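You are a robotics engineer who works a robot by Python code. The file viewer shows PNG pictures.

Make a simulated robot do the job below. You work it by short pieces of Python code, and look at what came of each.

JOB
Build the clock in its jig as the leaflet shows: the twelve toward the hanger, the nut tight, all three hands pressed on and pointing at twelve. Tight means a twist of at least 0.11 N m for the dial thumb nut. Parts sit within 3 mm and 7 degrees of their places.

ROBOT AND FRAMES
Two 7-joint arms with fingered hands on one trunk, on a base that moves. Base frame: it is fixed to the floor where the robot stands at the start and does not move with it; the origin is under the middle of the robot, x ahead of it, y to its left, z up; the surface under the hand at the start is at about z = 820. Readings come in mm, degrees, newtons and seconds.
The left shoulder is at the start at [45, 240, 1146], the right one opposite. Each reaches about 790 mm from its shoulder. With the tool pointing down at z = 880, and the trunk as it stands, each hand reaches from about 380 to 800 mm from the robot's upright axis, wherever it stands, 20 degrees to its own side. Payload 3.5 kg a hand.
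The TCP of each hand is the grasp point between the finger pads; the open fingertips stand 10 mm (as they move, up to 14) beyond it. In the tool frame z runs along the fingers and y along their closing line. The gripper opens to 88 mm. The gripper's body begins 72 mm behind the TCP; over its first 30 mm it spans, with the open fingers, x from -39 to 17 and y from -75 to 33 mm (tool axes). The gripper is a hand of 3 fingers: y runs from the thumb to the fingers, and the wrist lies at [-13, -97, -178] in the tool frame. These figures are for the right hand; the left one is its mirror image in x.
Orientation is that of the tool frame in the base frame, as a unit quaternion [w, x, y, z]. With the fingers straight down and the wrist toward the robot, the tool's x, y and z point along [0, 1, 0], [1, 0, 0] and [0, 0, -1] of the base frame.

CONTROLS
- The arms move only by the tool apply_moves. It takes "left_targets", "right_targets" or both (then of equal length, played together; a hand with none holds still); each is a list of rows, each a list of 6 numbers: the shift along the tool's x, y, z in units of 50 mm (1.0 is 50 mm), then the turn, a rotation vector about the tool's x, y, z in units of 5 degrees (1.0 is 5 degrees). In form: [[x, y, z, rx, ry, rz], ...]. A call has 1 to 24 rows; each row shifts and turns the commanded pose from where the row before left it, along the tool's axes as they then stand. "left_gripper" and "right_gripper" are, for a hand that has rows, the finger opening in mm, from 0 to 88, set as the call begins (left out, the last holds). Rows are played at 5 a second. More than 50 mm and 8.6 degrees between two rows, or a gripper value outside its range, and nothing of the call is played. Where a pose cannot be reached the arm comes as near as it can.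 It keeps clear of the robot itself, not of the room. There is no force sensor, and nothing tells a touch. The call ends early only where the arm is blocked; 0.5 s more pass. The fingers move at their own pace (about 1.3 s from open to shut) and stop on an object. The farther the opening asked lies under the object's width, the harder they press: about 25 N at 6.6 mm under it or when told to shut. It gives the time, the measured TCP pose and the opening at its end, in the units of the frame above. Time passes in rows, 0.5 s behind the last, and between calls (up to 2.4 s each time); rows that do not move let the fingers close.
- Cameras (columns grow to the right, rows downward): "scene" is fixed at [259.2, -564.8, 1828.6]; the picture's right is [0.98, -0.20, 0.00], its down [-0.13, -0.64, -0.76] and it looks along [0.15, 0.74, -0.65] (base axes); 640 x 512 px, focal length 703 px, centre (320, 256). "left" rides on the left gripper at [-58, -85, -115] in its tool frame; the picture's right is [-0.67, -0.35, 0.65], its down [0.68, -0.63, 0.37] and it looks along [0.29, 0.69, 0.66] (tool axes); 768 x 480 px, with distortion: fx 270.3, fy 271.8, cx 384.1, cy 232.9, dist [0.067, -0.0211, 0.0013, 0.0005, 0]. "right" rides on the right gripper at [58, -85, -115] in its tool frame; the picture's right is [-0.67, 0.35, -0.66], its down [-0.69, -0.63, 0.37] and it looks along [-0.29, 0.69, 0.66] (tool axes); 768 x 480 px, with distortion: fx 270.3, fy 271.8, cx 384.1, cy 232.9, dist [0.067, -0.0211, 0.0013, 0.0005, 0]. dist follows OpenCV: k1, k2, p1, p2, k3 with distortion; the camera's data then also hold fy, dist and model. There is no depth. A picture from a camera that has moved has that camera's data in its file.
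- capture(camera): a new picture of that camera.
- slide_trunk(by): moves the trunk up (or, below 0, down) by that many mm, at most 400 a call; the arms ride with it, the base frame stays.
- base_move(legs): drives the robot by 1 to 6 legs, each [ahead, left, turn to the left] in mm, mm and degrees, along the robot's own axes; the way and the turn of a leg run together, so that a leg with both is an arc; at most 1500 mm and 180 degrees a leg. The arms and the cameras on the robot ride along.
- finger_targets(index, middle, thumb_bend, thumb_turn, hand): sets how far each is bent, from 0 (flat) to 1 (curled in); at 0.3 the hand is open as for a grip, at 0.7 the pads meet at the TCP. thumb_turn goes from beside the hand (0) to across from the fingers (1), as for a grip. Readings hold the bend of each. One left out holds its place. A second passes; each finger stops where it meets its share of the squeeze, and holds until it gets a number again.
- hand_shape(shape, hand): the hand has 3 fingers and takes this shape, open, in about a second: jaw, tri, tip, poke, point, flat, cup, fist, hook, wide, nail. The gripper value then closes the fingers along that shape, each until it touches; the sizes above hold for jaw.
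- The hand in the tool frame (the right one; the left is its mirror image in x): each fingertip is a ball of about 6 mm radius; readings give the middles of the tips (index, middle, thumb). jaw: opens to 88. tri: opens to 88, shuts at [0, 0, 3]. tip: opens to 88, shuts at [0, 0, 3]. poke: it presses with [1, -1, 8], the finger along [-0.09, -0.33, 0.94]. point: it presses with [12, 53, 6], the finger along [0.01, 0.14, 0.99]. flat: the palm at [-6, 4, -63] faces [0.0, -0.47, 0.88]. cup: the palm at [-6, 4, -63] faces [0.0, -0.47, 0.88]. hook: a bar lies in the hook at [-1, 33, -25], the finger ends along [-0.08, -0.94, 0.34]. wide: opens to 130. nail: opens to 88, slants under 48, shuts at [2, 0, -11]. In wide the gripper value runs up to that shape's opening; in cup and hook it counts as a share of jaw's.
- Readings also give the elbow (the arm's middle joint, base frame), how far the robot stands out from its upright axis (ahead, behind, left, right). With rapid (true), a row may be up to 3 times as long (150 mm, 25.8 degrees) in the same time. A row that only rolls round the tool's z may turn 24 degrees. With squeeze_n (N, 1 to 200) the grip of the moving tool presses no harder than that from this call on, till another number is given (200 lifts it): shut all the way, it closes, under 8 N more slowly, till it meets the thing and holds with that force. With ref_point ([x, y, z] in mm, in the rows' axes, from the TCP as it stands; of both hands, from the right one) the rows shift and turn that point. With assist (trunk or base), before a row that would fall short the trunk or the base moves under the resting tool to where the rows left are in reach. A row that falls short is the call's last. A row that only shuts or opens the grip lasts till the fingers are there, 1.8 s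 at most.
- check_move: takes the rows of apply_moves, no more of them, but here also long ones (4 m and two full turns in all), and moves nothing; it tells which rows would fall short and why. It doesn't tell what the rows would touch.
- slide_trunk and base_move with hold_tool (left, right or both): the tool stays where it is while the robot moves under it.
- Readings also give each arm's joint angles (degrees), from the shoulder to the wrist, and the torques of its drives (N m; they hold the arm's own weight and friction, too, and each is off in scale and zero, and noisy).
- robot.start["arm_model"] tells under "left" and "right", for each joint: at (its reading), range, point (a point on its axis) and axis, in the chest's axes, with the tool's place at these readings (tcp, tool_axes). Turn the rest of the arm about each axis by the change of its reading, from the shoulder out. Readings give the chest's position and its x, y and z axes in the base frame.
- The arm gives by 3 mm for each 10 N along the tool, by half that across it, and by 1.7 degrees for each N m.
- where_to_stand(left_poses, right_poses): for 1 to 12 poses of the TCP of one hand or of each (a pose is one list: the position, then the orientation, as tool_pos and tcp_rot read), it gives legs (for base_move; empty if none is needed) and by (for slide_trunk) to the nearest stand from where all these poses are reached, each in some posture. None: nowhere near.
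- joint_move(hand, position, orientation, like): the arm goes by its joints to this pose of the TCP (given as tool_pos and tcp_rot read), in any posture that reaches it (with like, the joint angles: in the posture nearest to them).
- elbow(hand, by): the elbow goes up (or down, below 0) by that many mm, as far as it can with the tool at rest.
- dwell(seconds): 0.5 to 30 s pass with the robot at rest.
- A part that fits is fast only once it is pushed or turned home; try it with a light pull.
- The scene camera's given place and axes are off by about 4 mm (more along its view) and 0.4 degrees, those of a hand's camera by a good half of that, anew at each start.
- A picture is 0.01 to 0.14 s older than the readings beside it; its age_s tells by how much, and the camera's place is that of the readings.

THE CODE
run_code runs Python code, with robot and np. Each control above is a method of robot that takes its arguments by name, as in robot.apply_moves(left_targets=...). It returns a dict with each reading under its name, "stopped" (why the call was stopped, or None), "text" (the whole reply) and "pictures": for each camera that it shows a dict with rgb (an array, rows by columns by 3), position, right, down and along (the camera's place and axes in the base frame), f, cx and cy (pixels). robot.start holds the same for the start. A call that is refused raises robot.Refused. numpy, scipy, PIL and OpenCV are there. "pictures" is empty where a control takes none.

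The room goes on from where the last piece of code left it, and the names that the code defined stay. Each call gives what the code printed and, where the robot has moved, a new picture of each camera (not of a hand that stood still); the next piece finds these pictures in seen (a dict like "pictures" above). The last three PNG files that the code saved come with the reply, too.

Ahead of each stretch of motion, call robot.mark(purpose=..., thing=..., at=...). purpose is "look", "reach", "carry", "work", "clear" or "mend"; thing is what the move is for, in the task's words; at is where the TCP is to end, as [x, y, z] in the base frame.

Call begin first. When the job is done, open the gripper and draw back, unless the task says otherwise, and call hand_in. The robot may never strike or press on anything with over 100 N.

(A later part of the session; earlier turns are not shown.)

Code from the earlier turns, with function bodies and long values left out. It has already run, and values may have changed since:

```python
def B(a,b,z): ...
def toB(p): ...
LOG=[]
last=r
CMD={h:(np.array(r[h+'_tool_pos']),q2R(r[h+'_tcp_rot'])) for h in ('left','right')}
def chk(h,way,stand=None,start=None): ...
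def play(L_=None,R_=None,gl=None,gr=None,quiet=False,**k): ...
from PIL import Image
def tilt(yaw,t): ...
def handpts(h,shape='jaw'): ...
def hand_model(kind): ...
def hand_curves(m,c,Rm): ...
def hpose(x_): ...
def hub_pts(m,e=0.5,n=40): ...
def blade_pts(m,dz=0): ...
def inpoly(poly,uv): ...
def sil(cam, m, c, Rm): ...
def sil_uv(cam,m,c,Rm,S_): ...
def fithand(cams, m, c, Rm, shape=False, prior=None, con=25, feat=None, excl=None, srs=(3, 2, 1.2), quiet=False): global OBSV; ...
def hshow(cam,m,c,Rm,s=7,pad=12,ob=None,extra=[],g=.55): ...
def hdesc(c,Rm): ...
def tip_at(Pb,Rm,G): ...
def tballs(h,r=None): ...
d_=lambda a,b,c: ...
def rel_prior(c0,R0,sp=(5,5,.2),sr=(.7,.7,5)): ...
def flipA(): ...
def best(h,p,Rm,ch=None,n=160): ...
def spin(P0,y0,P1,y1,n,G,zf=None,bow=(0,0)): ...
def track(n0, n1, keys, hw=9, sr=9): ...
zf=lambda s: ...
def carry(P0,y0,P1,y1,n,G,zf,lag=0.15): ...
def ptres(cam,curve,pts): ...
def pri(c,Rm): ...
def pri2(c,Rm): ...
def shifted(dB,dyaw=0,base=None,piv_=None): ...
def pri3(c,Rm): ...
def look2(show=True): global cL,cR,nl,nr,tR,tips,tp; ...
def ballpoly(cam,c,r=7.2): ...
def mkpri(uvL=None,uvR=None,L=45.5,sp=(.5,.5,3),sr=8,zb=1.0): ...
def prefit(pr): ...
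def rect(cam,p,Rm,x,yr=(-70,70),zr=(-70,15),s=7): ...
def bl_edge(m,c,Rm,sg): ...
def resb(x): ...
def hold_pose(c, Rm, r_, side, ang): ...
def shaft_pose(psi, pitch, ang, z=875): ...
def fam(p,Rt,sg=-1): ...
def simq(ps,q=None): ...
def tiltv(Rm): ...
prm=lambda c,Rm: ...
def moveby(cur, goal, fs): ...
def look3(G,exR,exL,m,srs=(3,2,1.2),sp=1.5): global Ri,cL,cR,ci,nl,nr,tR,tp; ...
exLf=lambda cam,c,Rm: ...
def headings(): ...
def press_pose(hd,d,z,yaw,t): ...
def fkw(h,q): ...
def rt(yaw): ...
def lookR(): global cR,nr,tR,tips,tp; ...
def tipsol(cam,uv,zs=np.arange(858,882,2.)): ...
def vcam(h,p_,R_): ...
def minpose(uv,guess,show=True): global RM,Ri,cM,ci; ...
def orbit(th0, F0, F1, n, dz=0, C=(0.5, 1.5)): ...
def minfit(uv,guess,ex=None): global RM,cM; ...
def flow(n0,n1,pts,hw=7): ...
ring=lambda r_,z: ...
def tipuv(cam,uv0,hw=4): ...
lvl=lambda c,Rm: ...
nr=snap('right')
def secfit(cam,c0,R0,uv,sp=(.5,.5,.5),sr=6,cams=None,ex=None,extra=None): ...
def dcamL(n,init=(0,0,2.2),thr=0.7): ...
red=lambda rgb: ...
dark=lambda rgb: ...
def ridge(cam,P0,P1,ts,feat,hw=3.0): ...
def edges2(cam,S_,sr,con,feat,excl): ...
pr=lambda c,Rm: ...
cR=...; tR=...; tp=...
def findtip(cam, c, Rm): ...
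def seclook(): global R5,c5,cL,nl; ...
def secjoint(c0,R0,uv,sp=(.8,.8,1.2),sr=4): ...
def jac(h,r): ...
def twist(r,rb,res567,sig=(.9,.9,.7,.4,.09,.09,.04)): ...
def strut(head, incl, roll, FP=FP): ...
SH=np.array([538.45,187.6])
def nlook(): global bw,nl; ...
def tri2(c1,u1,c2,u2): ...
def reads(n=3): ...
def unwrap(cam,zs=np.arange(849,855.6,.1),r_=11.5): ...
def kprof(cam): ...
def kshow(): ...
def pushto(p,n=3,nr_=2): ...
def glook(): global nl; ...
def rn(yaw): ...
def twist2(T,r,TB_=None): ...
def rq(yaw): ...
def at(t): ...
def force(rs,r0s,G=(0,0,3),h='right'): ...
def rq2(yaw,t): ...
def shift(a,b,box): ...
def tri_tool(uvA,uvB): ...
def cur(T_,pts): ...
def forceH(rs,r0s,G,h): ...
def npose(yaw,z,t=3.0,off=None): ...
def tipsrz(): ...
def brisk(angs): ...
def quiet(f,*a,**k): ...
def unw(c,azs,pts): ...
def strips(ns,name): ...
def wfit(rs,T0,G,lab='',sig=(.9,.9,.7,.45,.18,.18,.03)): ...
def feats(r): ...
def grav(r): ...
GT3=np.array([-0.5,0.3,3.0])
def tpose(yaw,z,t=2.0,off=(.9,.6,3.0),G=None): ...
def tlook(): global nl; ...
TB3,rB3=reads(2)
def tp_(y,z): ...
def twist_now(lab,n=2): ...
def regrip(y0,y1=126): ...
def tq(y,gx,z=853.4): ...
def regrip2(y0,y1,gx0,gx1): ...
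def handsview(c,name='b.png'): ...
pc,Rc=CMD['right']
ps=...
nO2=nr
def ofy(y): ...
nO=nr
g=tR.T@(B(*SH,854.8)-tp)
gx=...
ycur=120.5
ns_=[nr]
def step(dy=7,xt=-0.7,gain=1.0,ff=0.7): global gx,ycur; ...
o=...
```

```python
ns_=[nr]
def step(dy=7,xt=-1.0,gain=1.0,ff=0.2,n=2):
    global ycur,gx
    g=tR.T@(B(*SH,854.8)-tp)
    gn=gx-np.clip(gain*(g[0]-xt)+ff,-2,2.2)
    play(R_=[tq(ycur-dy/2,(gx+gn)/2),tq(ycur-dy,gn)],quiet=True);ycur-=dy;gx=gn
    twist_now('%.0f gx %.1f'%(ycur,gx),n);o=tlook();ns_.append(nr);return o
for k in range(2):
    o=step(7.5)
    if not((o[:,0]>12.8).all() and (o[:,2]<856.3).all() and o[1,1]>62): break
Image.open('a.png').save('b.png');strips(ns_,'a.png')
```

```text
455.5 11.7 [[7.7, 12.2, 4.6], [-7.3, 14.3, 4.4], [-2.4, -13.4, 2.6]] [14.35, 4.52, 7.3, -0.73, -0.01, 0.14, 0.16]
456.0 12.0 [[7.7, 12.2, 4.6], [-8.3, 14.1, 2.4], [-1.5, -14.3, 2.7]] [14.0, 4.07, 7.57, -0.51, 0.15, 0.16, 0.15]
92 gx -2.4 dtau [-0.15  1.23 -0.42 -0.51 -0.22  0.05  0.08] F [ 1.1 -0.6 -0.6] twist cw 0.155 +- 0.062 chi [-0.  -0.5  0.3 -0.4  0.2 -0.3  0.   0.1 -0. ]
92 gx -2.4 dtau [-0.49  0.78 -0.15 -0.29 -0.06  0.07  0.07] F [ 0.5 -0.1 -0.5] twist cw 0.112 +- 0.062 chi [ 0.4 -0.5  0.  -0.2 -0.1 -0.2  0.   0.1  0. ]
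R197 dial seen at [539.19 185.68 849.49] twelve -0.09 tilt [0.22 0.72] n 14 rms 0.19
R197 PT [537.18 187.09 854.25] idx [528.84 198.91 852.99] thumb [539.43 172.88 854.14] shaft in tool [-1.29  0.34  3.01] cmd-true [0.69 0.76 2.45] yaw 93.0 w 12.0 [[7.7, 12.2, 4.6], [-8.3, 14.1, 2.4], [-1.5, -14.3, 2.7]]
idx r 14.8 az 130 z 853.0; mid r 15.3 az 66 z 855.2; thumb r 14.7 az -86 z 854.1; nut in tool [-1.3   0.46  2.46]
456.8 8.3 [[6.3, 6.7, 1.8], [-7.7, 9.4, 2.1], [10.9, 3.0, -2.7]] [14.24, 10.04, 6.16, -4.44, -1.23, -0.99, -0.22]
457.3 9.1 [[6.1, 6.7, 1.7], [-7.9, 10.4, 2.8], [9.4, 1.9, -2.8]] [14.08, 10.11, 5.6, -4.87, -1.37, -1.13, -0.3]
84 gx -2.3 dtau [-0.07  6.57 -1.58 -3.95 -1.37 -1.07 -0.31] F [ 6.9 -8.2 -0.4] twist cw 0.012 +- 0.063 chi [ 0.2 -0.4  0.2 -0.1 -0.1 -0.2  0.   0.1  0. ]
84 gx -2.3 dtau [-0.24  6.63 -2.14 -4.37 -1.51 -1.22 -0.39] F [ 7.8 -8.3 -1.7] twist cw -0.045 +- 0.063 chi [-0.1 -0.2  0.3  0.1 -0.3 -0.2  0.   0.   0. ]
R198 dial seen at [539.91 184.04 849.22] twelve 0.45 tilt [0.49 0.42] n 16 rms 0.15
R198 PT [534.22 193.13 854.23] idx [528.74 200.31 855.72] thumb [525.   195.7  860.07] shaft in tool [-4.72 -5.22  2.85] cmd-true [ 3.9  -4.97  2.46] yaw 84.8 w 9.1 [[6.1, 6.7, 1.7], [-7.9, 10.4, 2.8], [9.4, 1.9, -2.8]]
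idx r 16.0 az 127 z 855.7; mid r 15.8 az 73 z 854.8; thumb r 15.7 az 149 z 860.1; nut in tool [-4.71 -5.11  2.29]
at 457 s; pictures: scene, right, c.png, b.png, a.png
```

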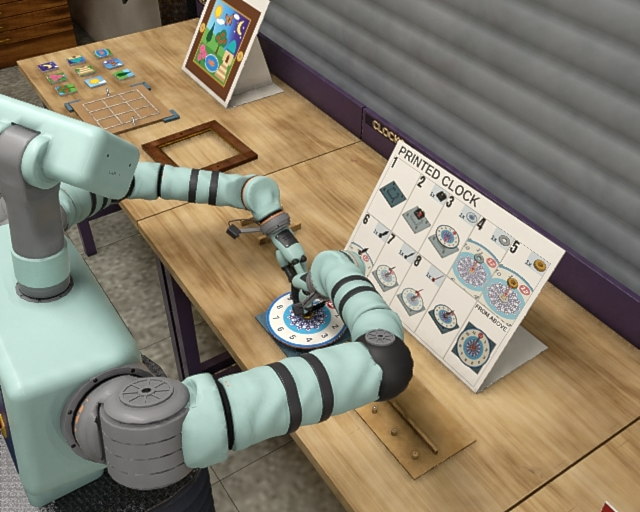

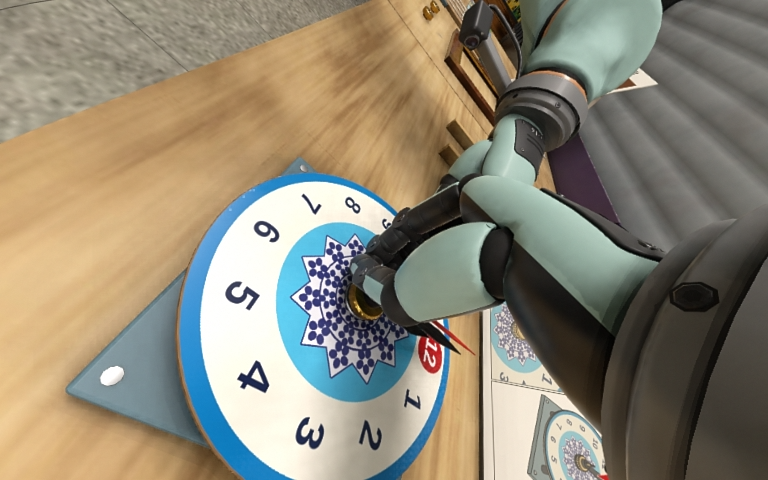

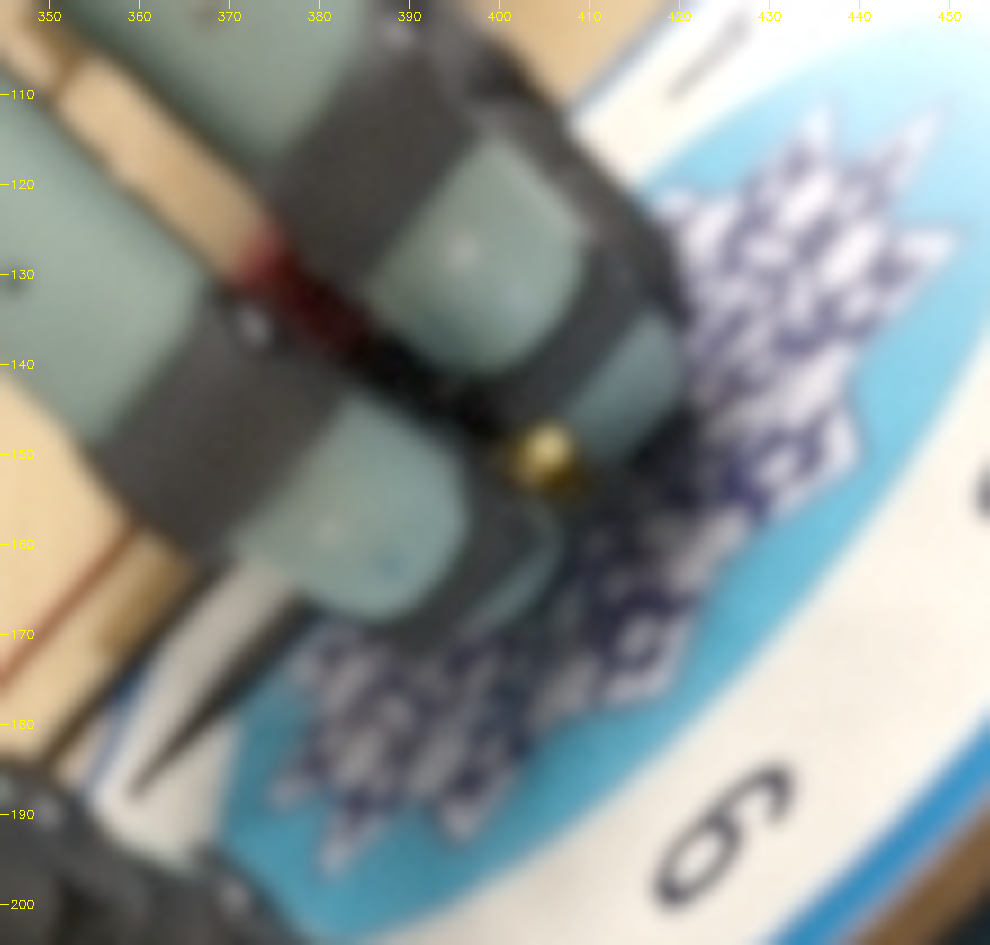

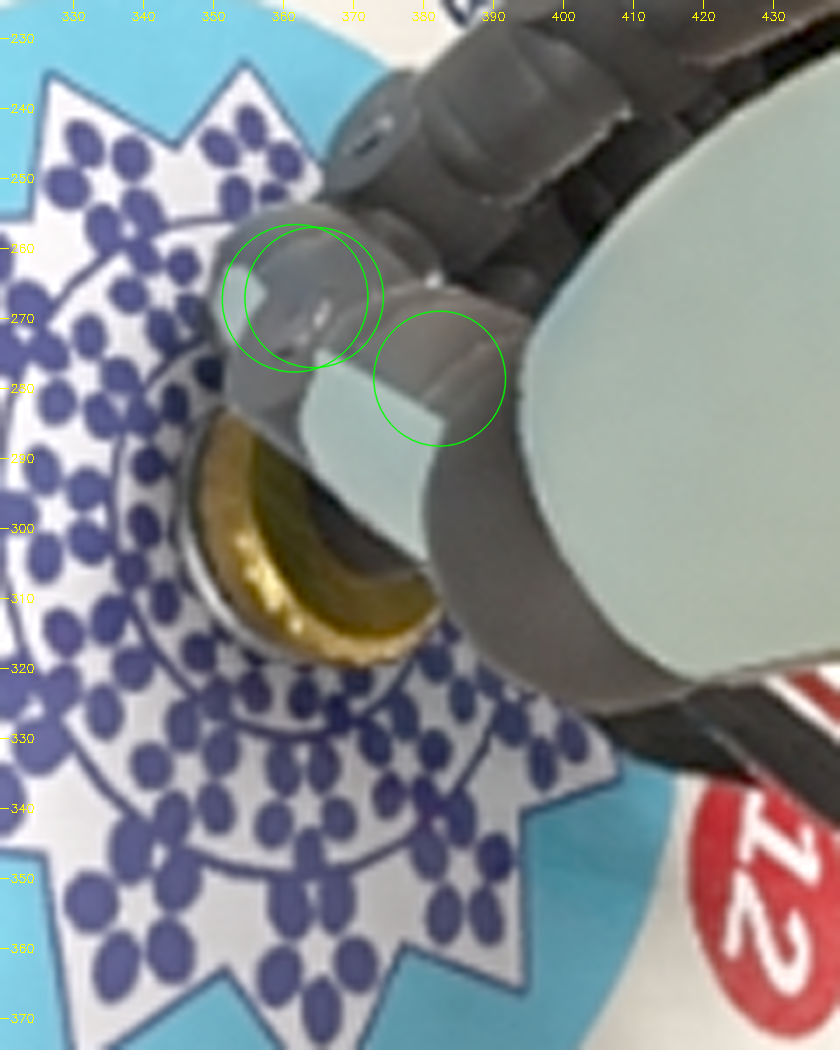

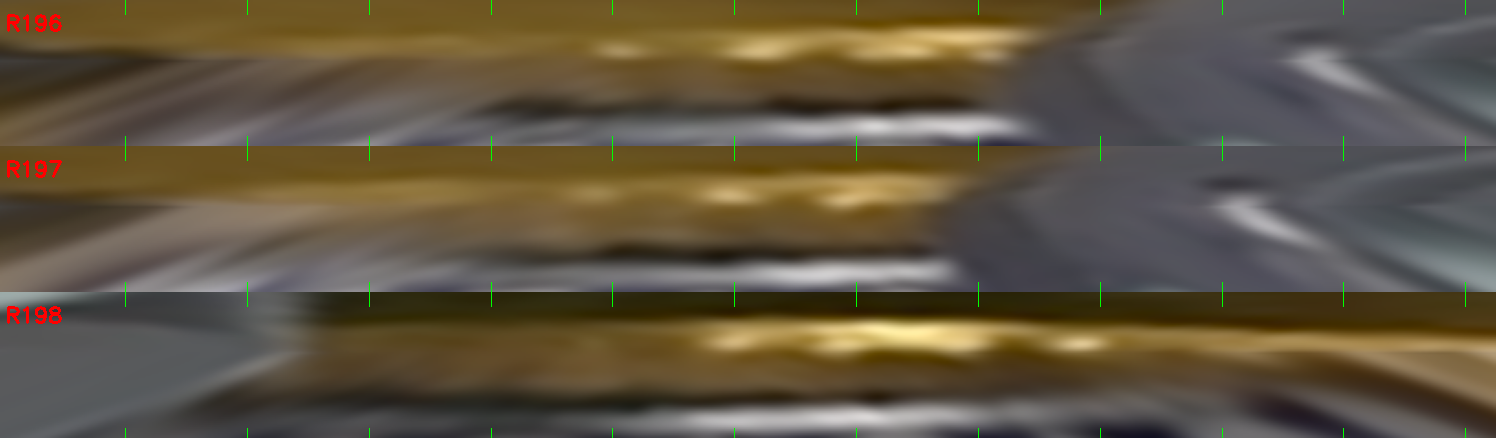

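```python
def tg(y,gx,gy,z,t=1.0): return tpose(y,z,t,off=ofy(y),G=np.array([gx,gy,3.0]))
robot.mark(purpose='mend',thing='dial thumb nut',at=[float(x) for x in tg(100,-1,.3,866)[0]])
ps=[tg(85,-3.5,-3,853.9),tg(85,-5.2,-6.5,854.5),tg(86,-8,-8.5,856),tg(88,-11.5,-8,860),tg(90,-13.5,-6,864),tg(92,-14,-4,866)]
play(R_=ps,quiet=True)
twist_now('off',1);o=tlook();nO3=nr
handsview(cR);strips(['R197','R198',nO3],'c.png')
```

```text
459.0 7.5 [[7.0, 9.2, 2.7], [-8.6, 8.4, 2.9], [-1.0, -11.4, 2.7]] [13.75, 2.69, 8.27, -0.64, 0.28, 0.11, 0.06]
off dtau [-0.52 -0.65  0.44 -0.34  0.09  0.02 -0.03] F [ 0.3  0.8 -0.5] twist cw -0.029 +- 0.063 chi [ 0.5  0.4 -0.6  0.8 -0.6  0.3  0.1 -0.   0.1]
R199 dial seen at [538.87 185.55 848.47] twelve 0.49 tilt [0.2  0.82] n 13 rms 0.14
R199 PT [526.17 191.24 865.66] idx [518.84 200.16 866.25] thumb [527.57 179.88 865.55] shaft in tool [-12.14  -4.17   2.92] cmd-true [-0.01  0.53  3.71] yaw 92.1 w 7.5 [[7.0, 9.2, 2.7], [-8.6, 8.4, 2.9], [-1.0, -11.4, 2.7]]
idx r 23.3 az 147 z 866.3; mid r 13.0 az 108 z 866.1; thumb r 13.3 az -145 z 865.6; nut in tool [-12.08  -4.47  13.78]
at 459 s; pictures: scene, right, left, a.png, b.png, c.png
```

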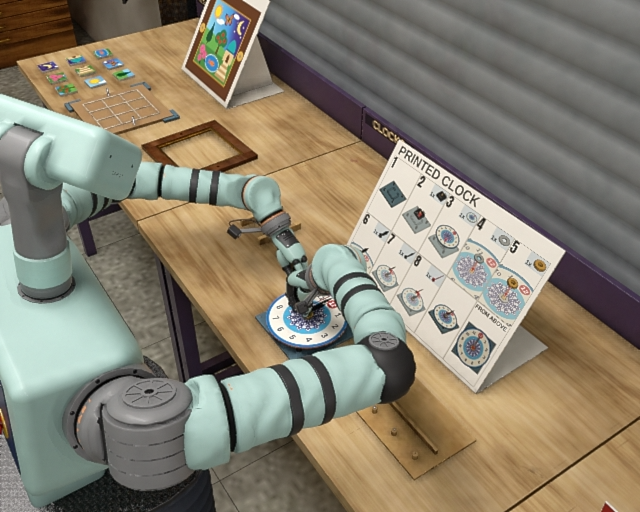

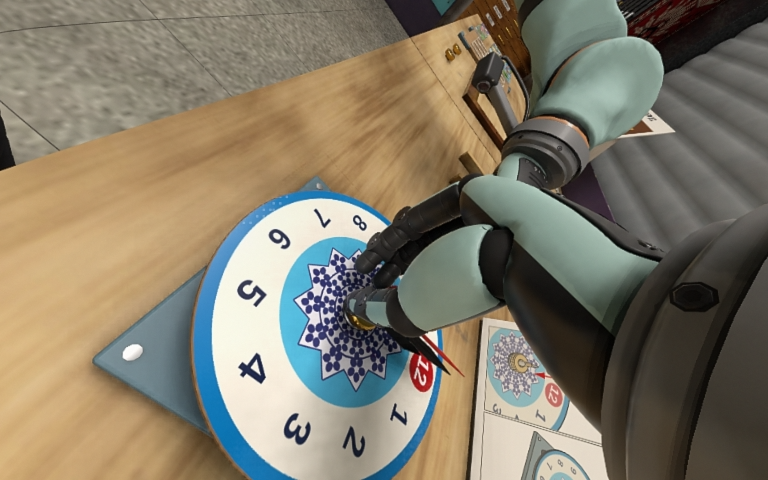

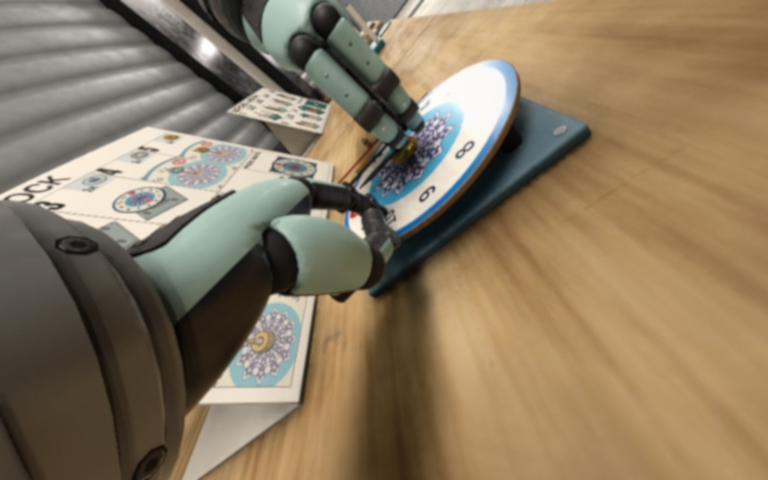

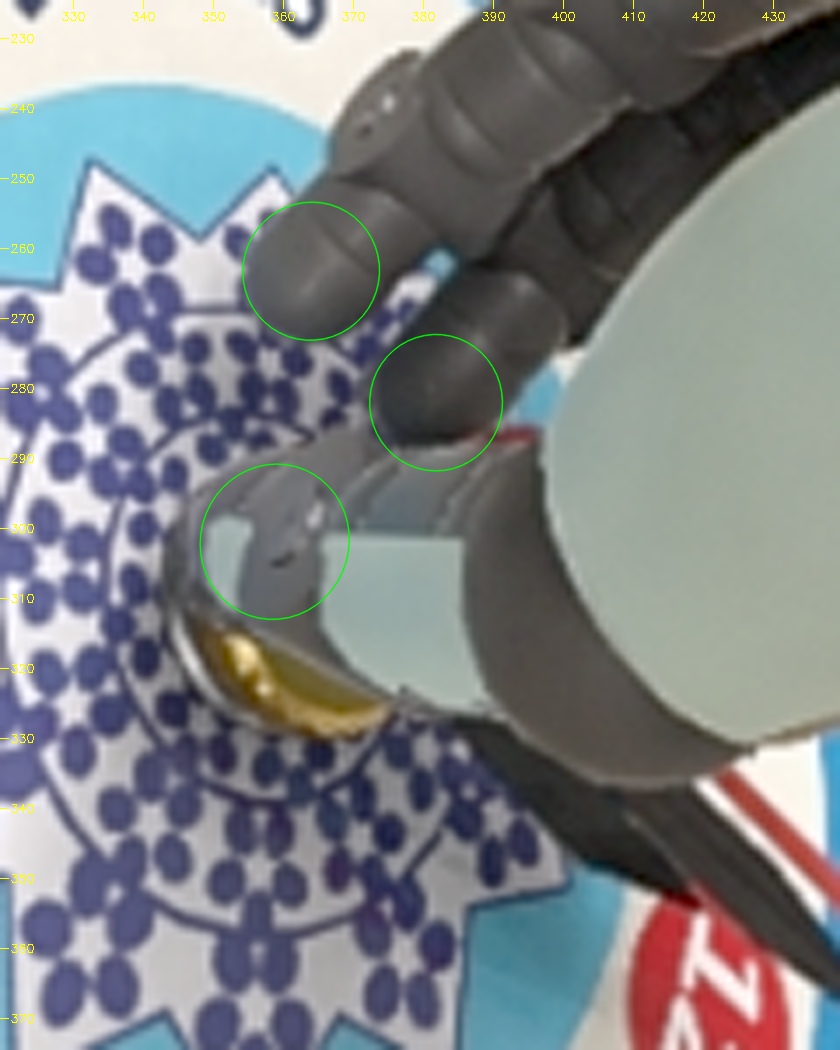

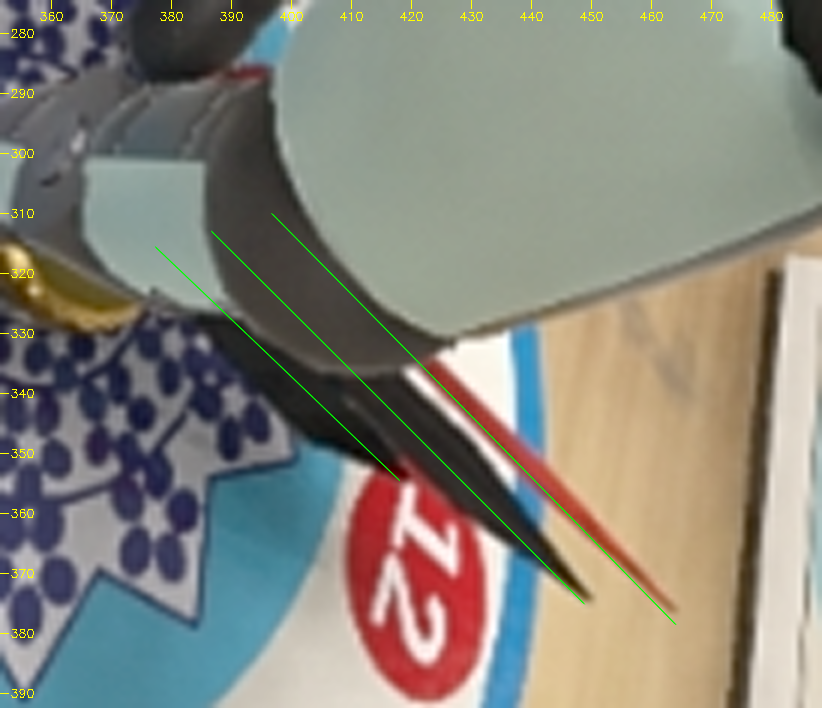

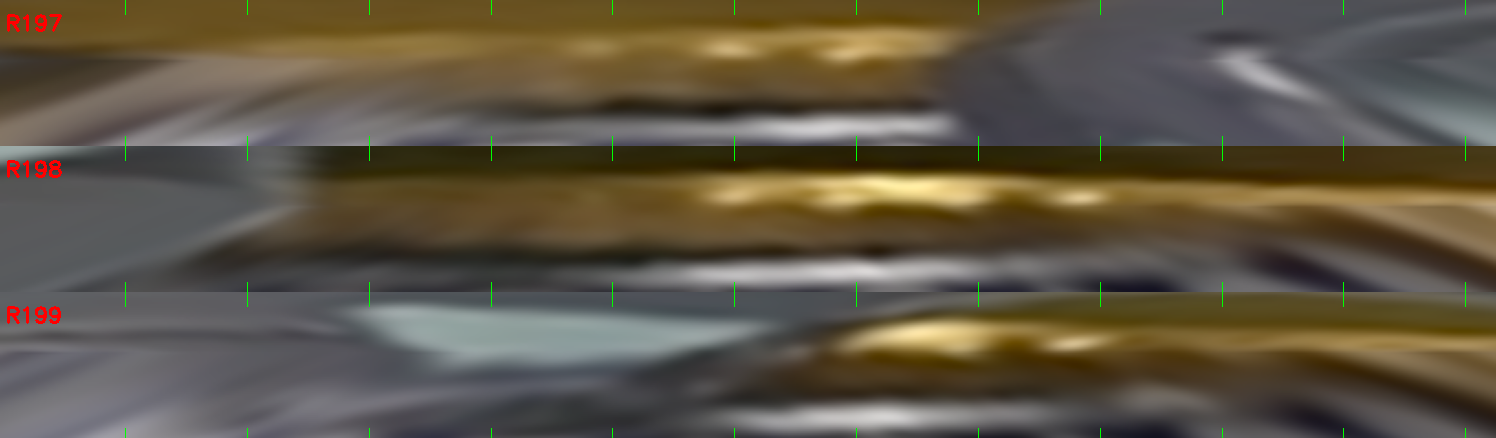

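```python
import inspect
for x in LOG[-60:]:
    if 'right_fingertips' in x and x.get('right_shape')=='tri' and x['right_gripper_width']>22: print(x['t'],x['right_gripper_width'],x['right_fingertips'])
T30=np.array([[11.5,17.5,3.5],[-13.5,17,3.5],[-1,-21,3.0]])
def azr(pose,T):
    p,Rm=pose;o=[]
    for t_ in T:
        b=toB(p+Rm@t_);v=b[:2]-SH;o.append('r%.0f az%.0f z%.1f'%(np.hypot(*v),np.degrees(np.arctan2(v[1],v[0])),b[2]))
    return o
way=[tg(92,-14,-4,866),tg(99,-11,-3,866),tg(106,-7,-2,865),tg(113,-3.5,-.7,864),tg(120,-1,.3,861),tq(127,-.7,858),tq(127,-.7,854.7)]
for w_ in way: print(azr(w_,T30))
print(chk('right',way))
```

```text
413.5 77.6 [[7.1, 49.0, 1.7], [-9.1, 42.6, 4.3], [0.5, -49.9, 0.8]]
415.4 32.7 [[7.7, 21.2, 3.0], [-8.6, 21.9, 3.1], [0.3, -23.4, 3.3]]
416.5 22.5 [[7.7, 18.0, 4.3], [-8.4, 18.0, 3.2], [-0.1, -19.7, 3.0]]
417.0 23.4 [[7.7, 18.0, 4.3], [-8.4, 19.2, 2.7], [-0.1, -19.7, 3.0]]
427.4 24.0 [[6.7, 18.0, 2.8], [-7.0, 18.3, 2.6], [0.5, -19.2, 3.3]]
434.1 25.7 [[6.6, 18.5, 3.1], [-7.9, 17.9, 4.4], [-0.1, -19.0, 2.0]]
442.1 24.2 [[7.3, 18.0, 3.4], [-6.6, 17.5, 2.8], [0.5, -19.5, 2.3]]
446.8 34.7 [[7.3, 21.2, 2.2], [-6.8, 21.0, 3.4], [3.1, -15.0, 1.2]]
448.3 30.9 [[7.3, 21.2, 2.2], [-6.8, 21.0, 3.4], [-0.1, -21.1, 2.3]]
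449.5 27.1 [[7.0, 18.3, 2.4], [-7.4, 20.0, 3.1], [-0.5, -19.9, 3.0]]
['r32 az139 z869.2', 'r22 az88 z869.2', 'r20 az-122 z869.0']
['r29 az144 z869.2', 'r21 az87 z869.1', 'r20 az-106 z869.0']
['r26 az147 z868.1', 'r21 az83 z868.1', 'r19 az-87 z868.0']
['r23 az150 z867.1', 'r21 az81 z867.1', 'r20 az-70 z866.9']
['r21 az153 z864.1', 'r22 az81 z864.1', 'r21 az-57 z863.9']
['r21 az160 z861.1', 'r22 az88 z861.1', 'r21 az-50 z860.9']
['r21 az160 z857.8', 'r22 az88 z857.8', 'r21 az-50 z857.6']
every row is in reach
right fingertips at the last pose, as now bent (base frame): [[417.0, 375.0, 856.0], [425.0, 388.0, 856.0], [438.0, 372.0, 856.0]]
None
at 459 s; pictures: scene
```

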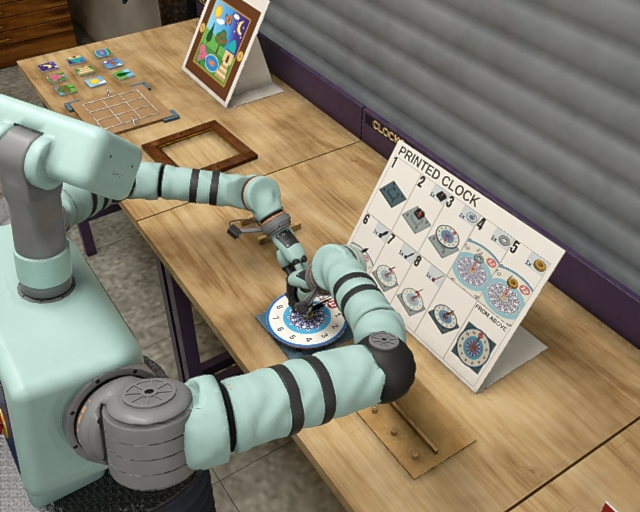

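```python
robot.mark(purpose="work",thing="dial thumb nut",at=[float(v) for v in B(*SH,856)])
way=[tg(94,-14,-4,866),tg(100,-12.5,-3.5,866),tg(107,-8,-2,865),tg(114,-3.5,-.7,864),tg(121,-1,.3,861),tq(127,-.7,858),tq(127,-.7,855.6),tq(127,-.7,854.7)]
play(R_=way,gr=29,quiet=True)
wfit([last],TB3.mean(0)+grav(last)-grav(rB3),GT3,'open');print(last['right_fingertips'],last['right_gripper_width'])
o=tlook();n_before=nr
```

```text
open dtau [ 0.21  0.67 -0.36  0.16 -0.14  0.05  0.01] F [ 0.4 -0.2 -0.2] twist cw 0.034 +- 0.064 chi [-0.3 -0.5  0.4 -0.8  0.3 -0.2 -0.  -0.  -0.1]
[[6.6, 21.4, 2.1], [-8.1, 20.5, 3.9], [-0.3, -20.5, 3.0]] 27.9
R200 dial seen at [538.62 186.   847.91] twelve 0.47 tilt [0.32 0.8 ] n 10 rms 0.23
R200 PT [538.27 187.56 854.89] idx [520.11 200.62 856.37] thumb [550.87 171.4  854.28] shaft in tool [-0.11 -0.16  3.  ] cmd-true [0.26 0.31 3.1 ] yaw 127.1 w 27.9 [[6.6, 21.4, 2.1], [-8.1, 20.5, 3.9], [-0.3, -20.5, 3.0]]
idx r 22.5 az 145 z 856.4; mid r 22.1 az 106 z 854.7; thumb r 20.4 az -53 z 854.3; nut in tool [-0.17 -0.08  3.09]
at 461 s; pictures: scene, right, a.png, c.png
```

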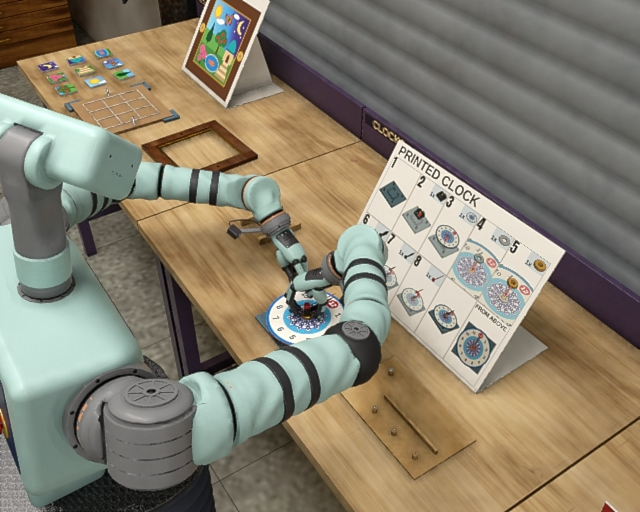

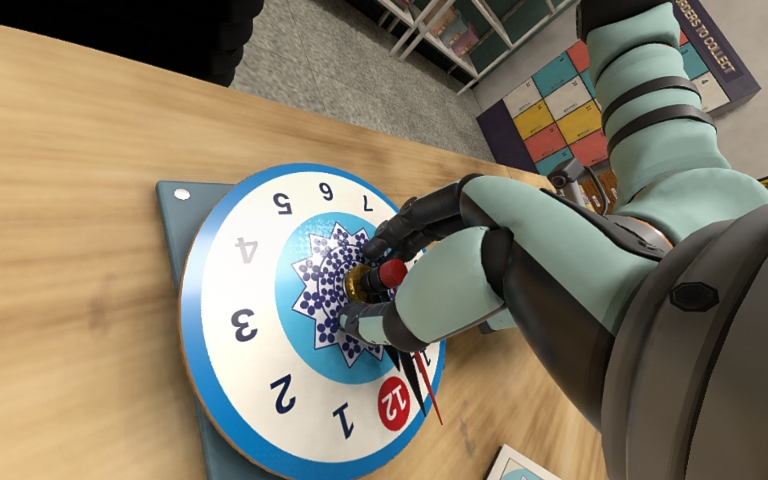

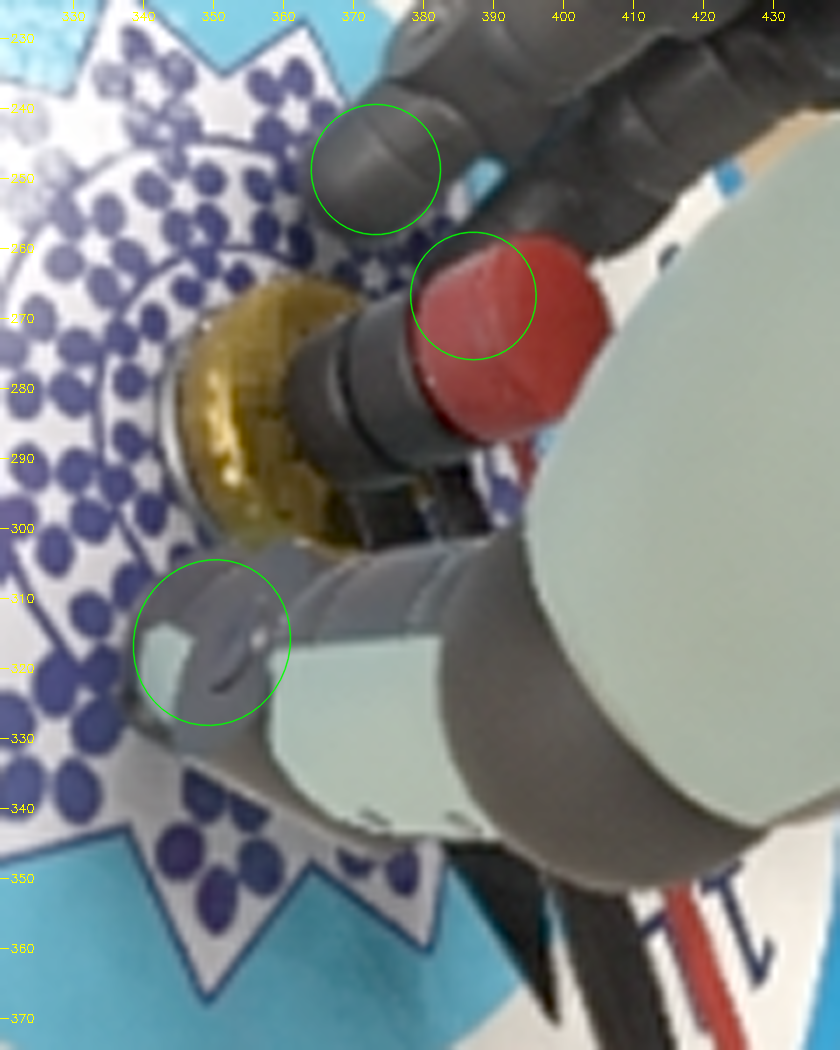

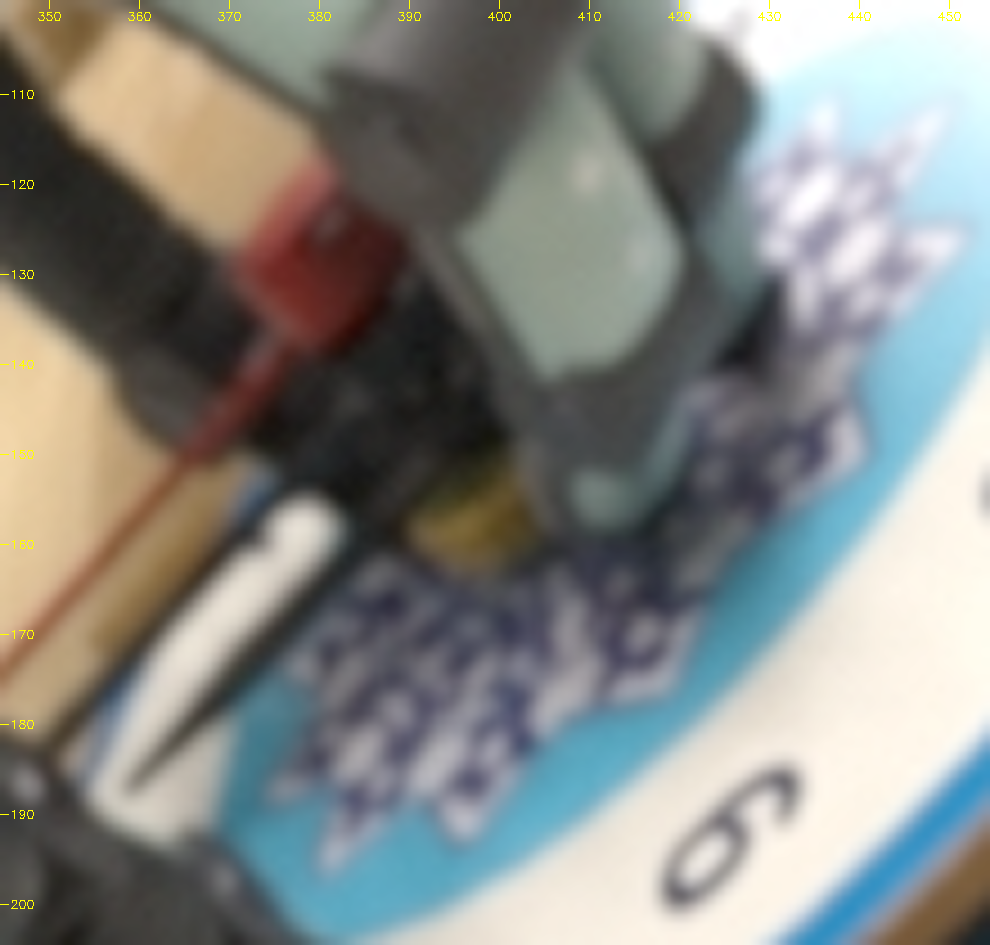

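```python
play(R_=[tq(127,-1.2,854.4),tq(127,-1.2,853.9),tq(127,-1.2,853.4),tq(127,-1.2,853.4)],gr=7.3,quiet=True)
ycur=127;gx=-1.2;ns_=[n_before]
twist_now('closed',2);o=tlook();ns_.append(nr)
```

```text
462.8 13.5 [[7.6, 11.9, 2.8], [-7.7, 13.2, 3.0], [-0.8, -13.7, 2.0]] [14.79, 2.66, 6.52, 0.27, 0.36, -0.04, 0.1]
463.3 13.3 [[7.6, 11.9, 2.8], [-7.7, 13.2, 3.0], [-0.8, -13.7, 2.0]] [14.73, 3.08, 6.02, -0.07, 0.32, -0.14, 0.08]
closed dtau [-0.52 -0.05 -0.37  0.02 -0.1  -0.05  0.01] F [-0.2 -0.  -1.1] twist cw 0.021 +- 0.064 chi [-0.  -0.  -0.  -0.1  0.1 -0.  -0.  -0.  -0. ]
closed dtau [-0.58  0.37 -0.87 -0.32 -0.14 -0.15 -0.01] F [ 0.  -0.6 -1.4] twist cw -0.000 +- 0.064 chi [-0.1 -0.2  0.5  0.3 -0.3 -0.1  0.   0.   0.1]
R201 dial seen at [538.82 186.63 848.69] twelve 0.09 tilt [0.26 0.81] n 10 rms 0.20
R201 PT [538.4  186.83 854.23] idx [525.13 191.66 854.71] thumb [547.36 176.41 854.83] shaft in tool [-0.45  0.5   3.02] cmd-true [-0.27  0.74  2.46] yaw 127.4 w 13.3 [[7.6, 11.9, 2.8], [-7.7, 13.2, 3.0], [-0.8, -13.7, 2.0]]
idx r 13.9 az 163 z 854.7; mid r 14.5 az 98 z 854.7; thumb r 14.3 az -51 z 854.8; nut in tool [-0.52  0.59  2.46]
at 463 s; pictures: scene, right, left, a.png, c.png
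```

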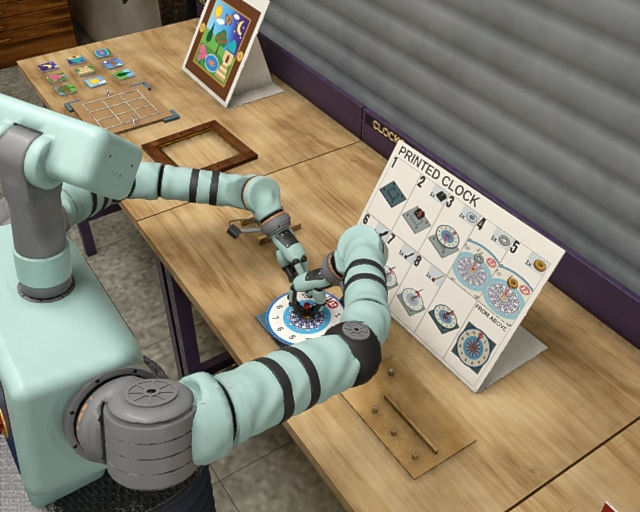

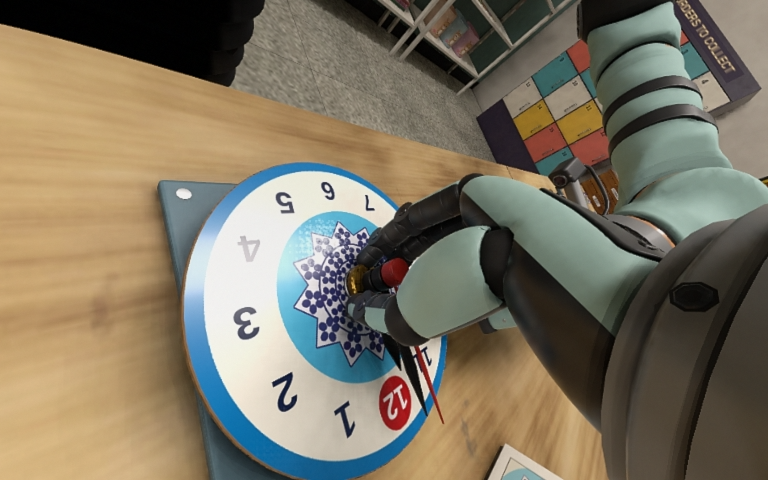

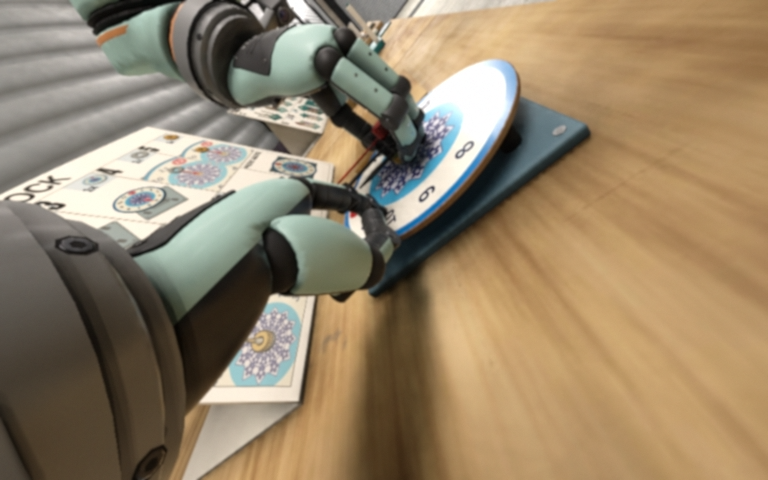

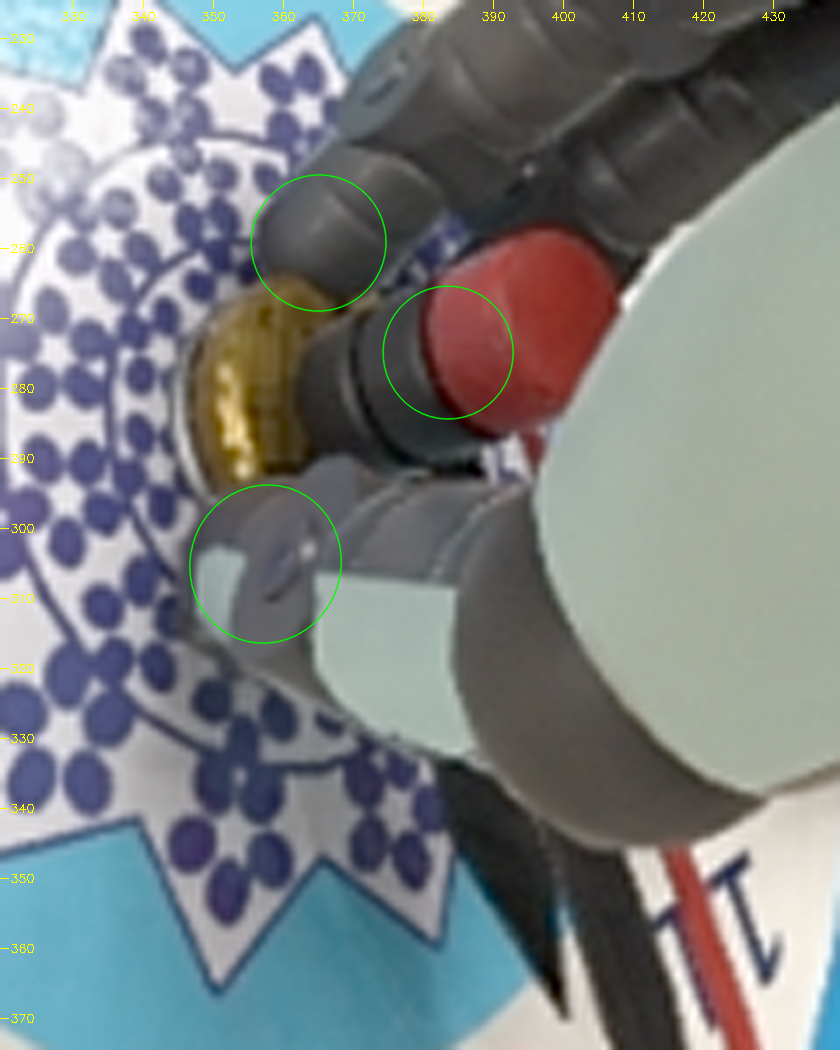

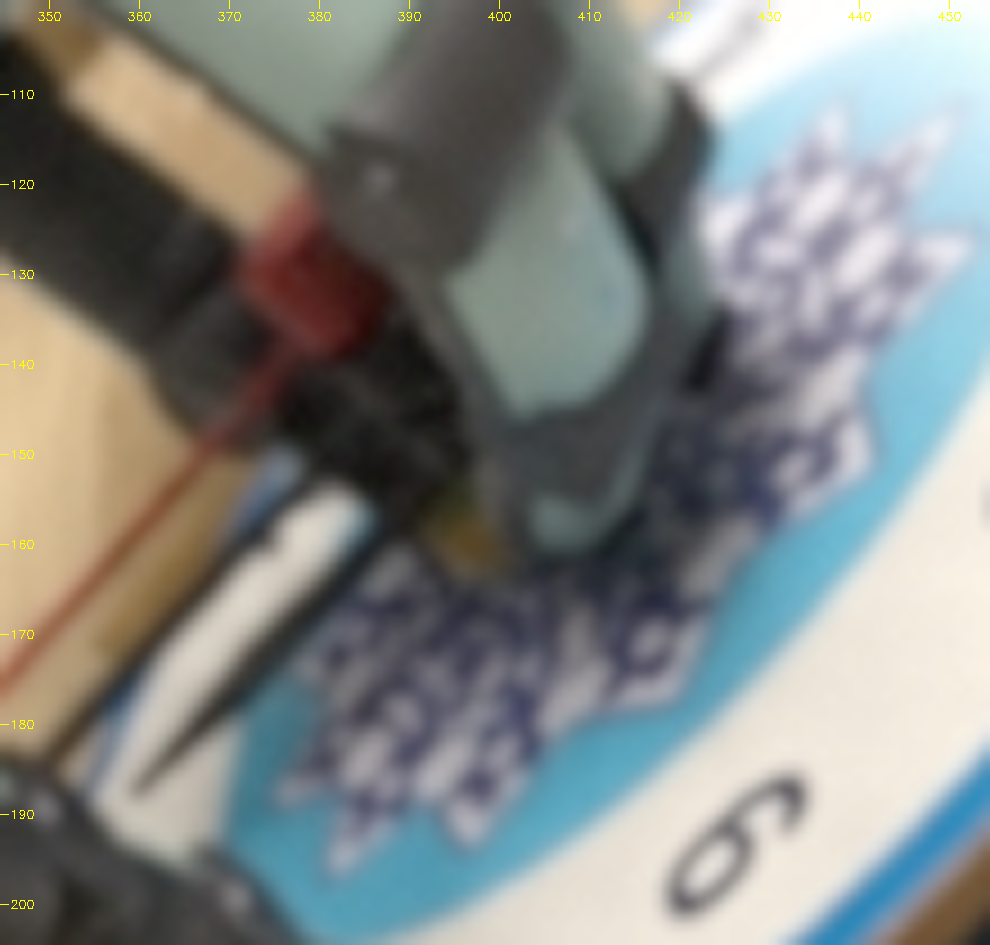

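```python
o=step(7,n=1)
o=step(6,n=2)
strips(ns_,'b.png')
```

```text
464.1 13.4 [[7.6, 11.9, 2.8], [-7.4, 13.1, 3.7], [-2.3, -14.6, 1.7]] [14.07, 2.15, 6.54, 0.36, 0.5, 0.16, 0.16]
120 gx -1.9 dtau [-1.08 -0.6  -0.61  0.08  0.07  0.13  0.07] F [-0.7  1.2 -2.2] twist cw 0.102 +- 0.063 chi [ 0.2 -0.2  0.1  0.1 -0.2 -0.1  0.   0.   0.1]
R202 dial seen at [539.66 187.07 848.79] twelve -0.58 tilt [0.2  0.63] n 11 rms 0.28
R202 PT [537.89 186.79 854.35] idx [525.22 193.01 854.81] thumb [547.44 175.48 855.27] shaft in tool [-0.85  0.31  3.01] cmd-true [-0.08  0.4   2.35] yaw 121.3 w 13.4 [[7.6, 11.9, 2.8], [-7.4, 13.1, 3.7], [-2.3, -14.6, 1.7]]
idx r 14.3 az 158 z 854.8; mid r 14.3 az 94 z 854.1; thumb r 15.1 az -53 z 855.3; nut in tool [-0.9   0.41  2.56]
464.9 12.7 [[7.6, 11.9, 2.8], [-7.9, 12.8, 2.6], [-3.8, -13.7, 2.1]] [13.66, 1.87, 6.06, 0.85, 0.67, -0.23, 0.21]
465.4 12.8 [[8.1, 13.5, 3.2], [-8.4, 12.2, 2.7], [-2.1, -13.8, 2.2]] [13.21, 1.31, 6.19, 1.08, 0.83, -0.36, 0.28]
114 gx -2.2 dtau [-1.34 -1.01 -1.31  0.67  0.29 -0.28  0.12] F [-3.1 -0.3 -2. ] twist cw 0.050 +- 0.063 chi [-0.2 -0.1  0.4  0.2 -0.3 -0.   0.   0.   0. ]
114 gx -2.2 dtau [-1.8  -1.58 -1.18  0.9   0.45 -0.41  0.19] F [-4.4 -0.7 -1.8] twist cw 0.080 +- 0.062 chi [ 0.   0.3 -0.   0.4 -0.2  0.1  0.  -0.   0.1]
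R203 dial seen at [537.93 186.34 848.03] twelve -0.48 tilt [0.27 0.71] n 12 rms 0.23
R203 PT [538.46 187.36 854.16] idx [525.43 196.21 854.25] thumb [546.17 175.71 854.6 ] shaft in tool [-0.05  0.13  3.  ] cmd-true [-0.75 -0.2   2.53] yaw 114.9 w 12.8 [[8.1, 13.5, 3.2], [-8.4, 12.2, 2.7], [-2.1, -13.8, 2.2]]
idx r 15.6 az 147 z 854.3; mid r 14.6 az 80 z 854.9; thumb r 14.2 az -57 z 854.6; nut in tool [-0.1   0.23  2.37]
at 465 s; pictures: scene, right, a.png, c.png, b.png
```

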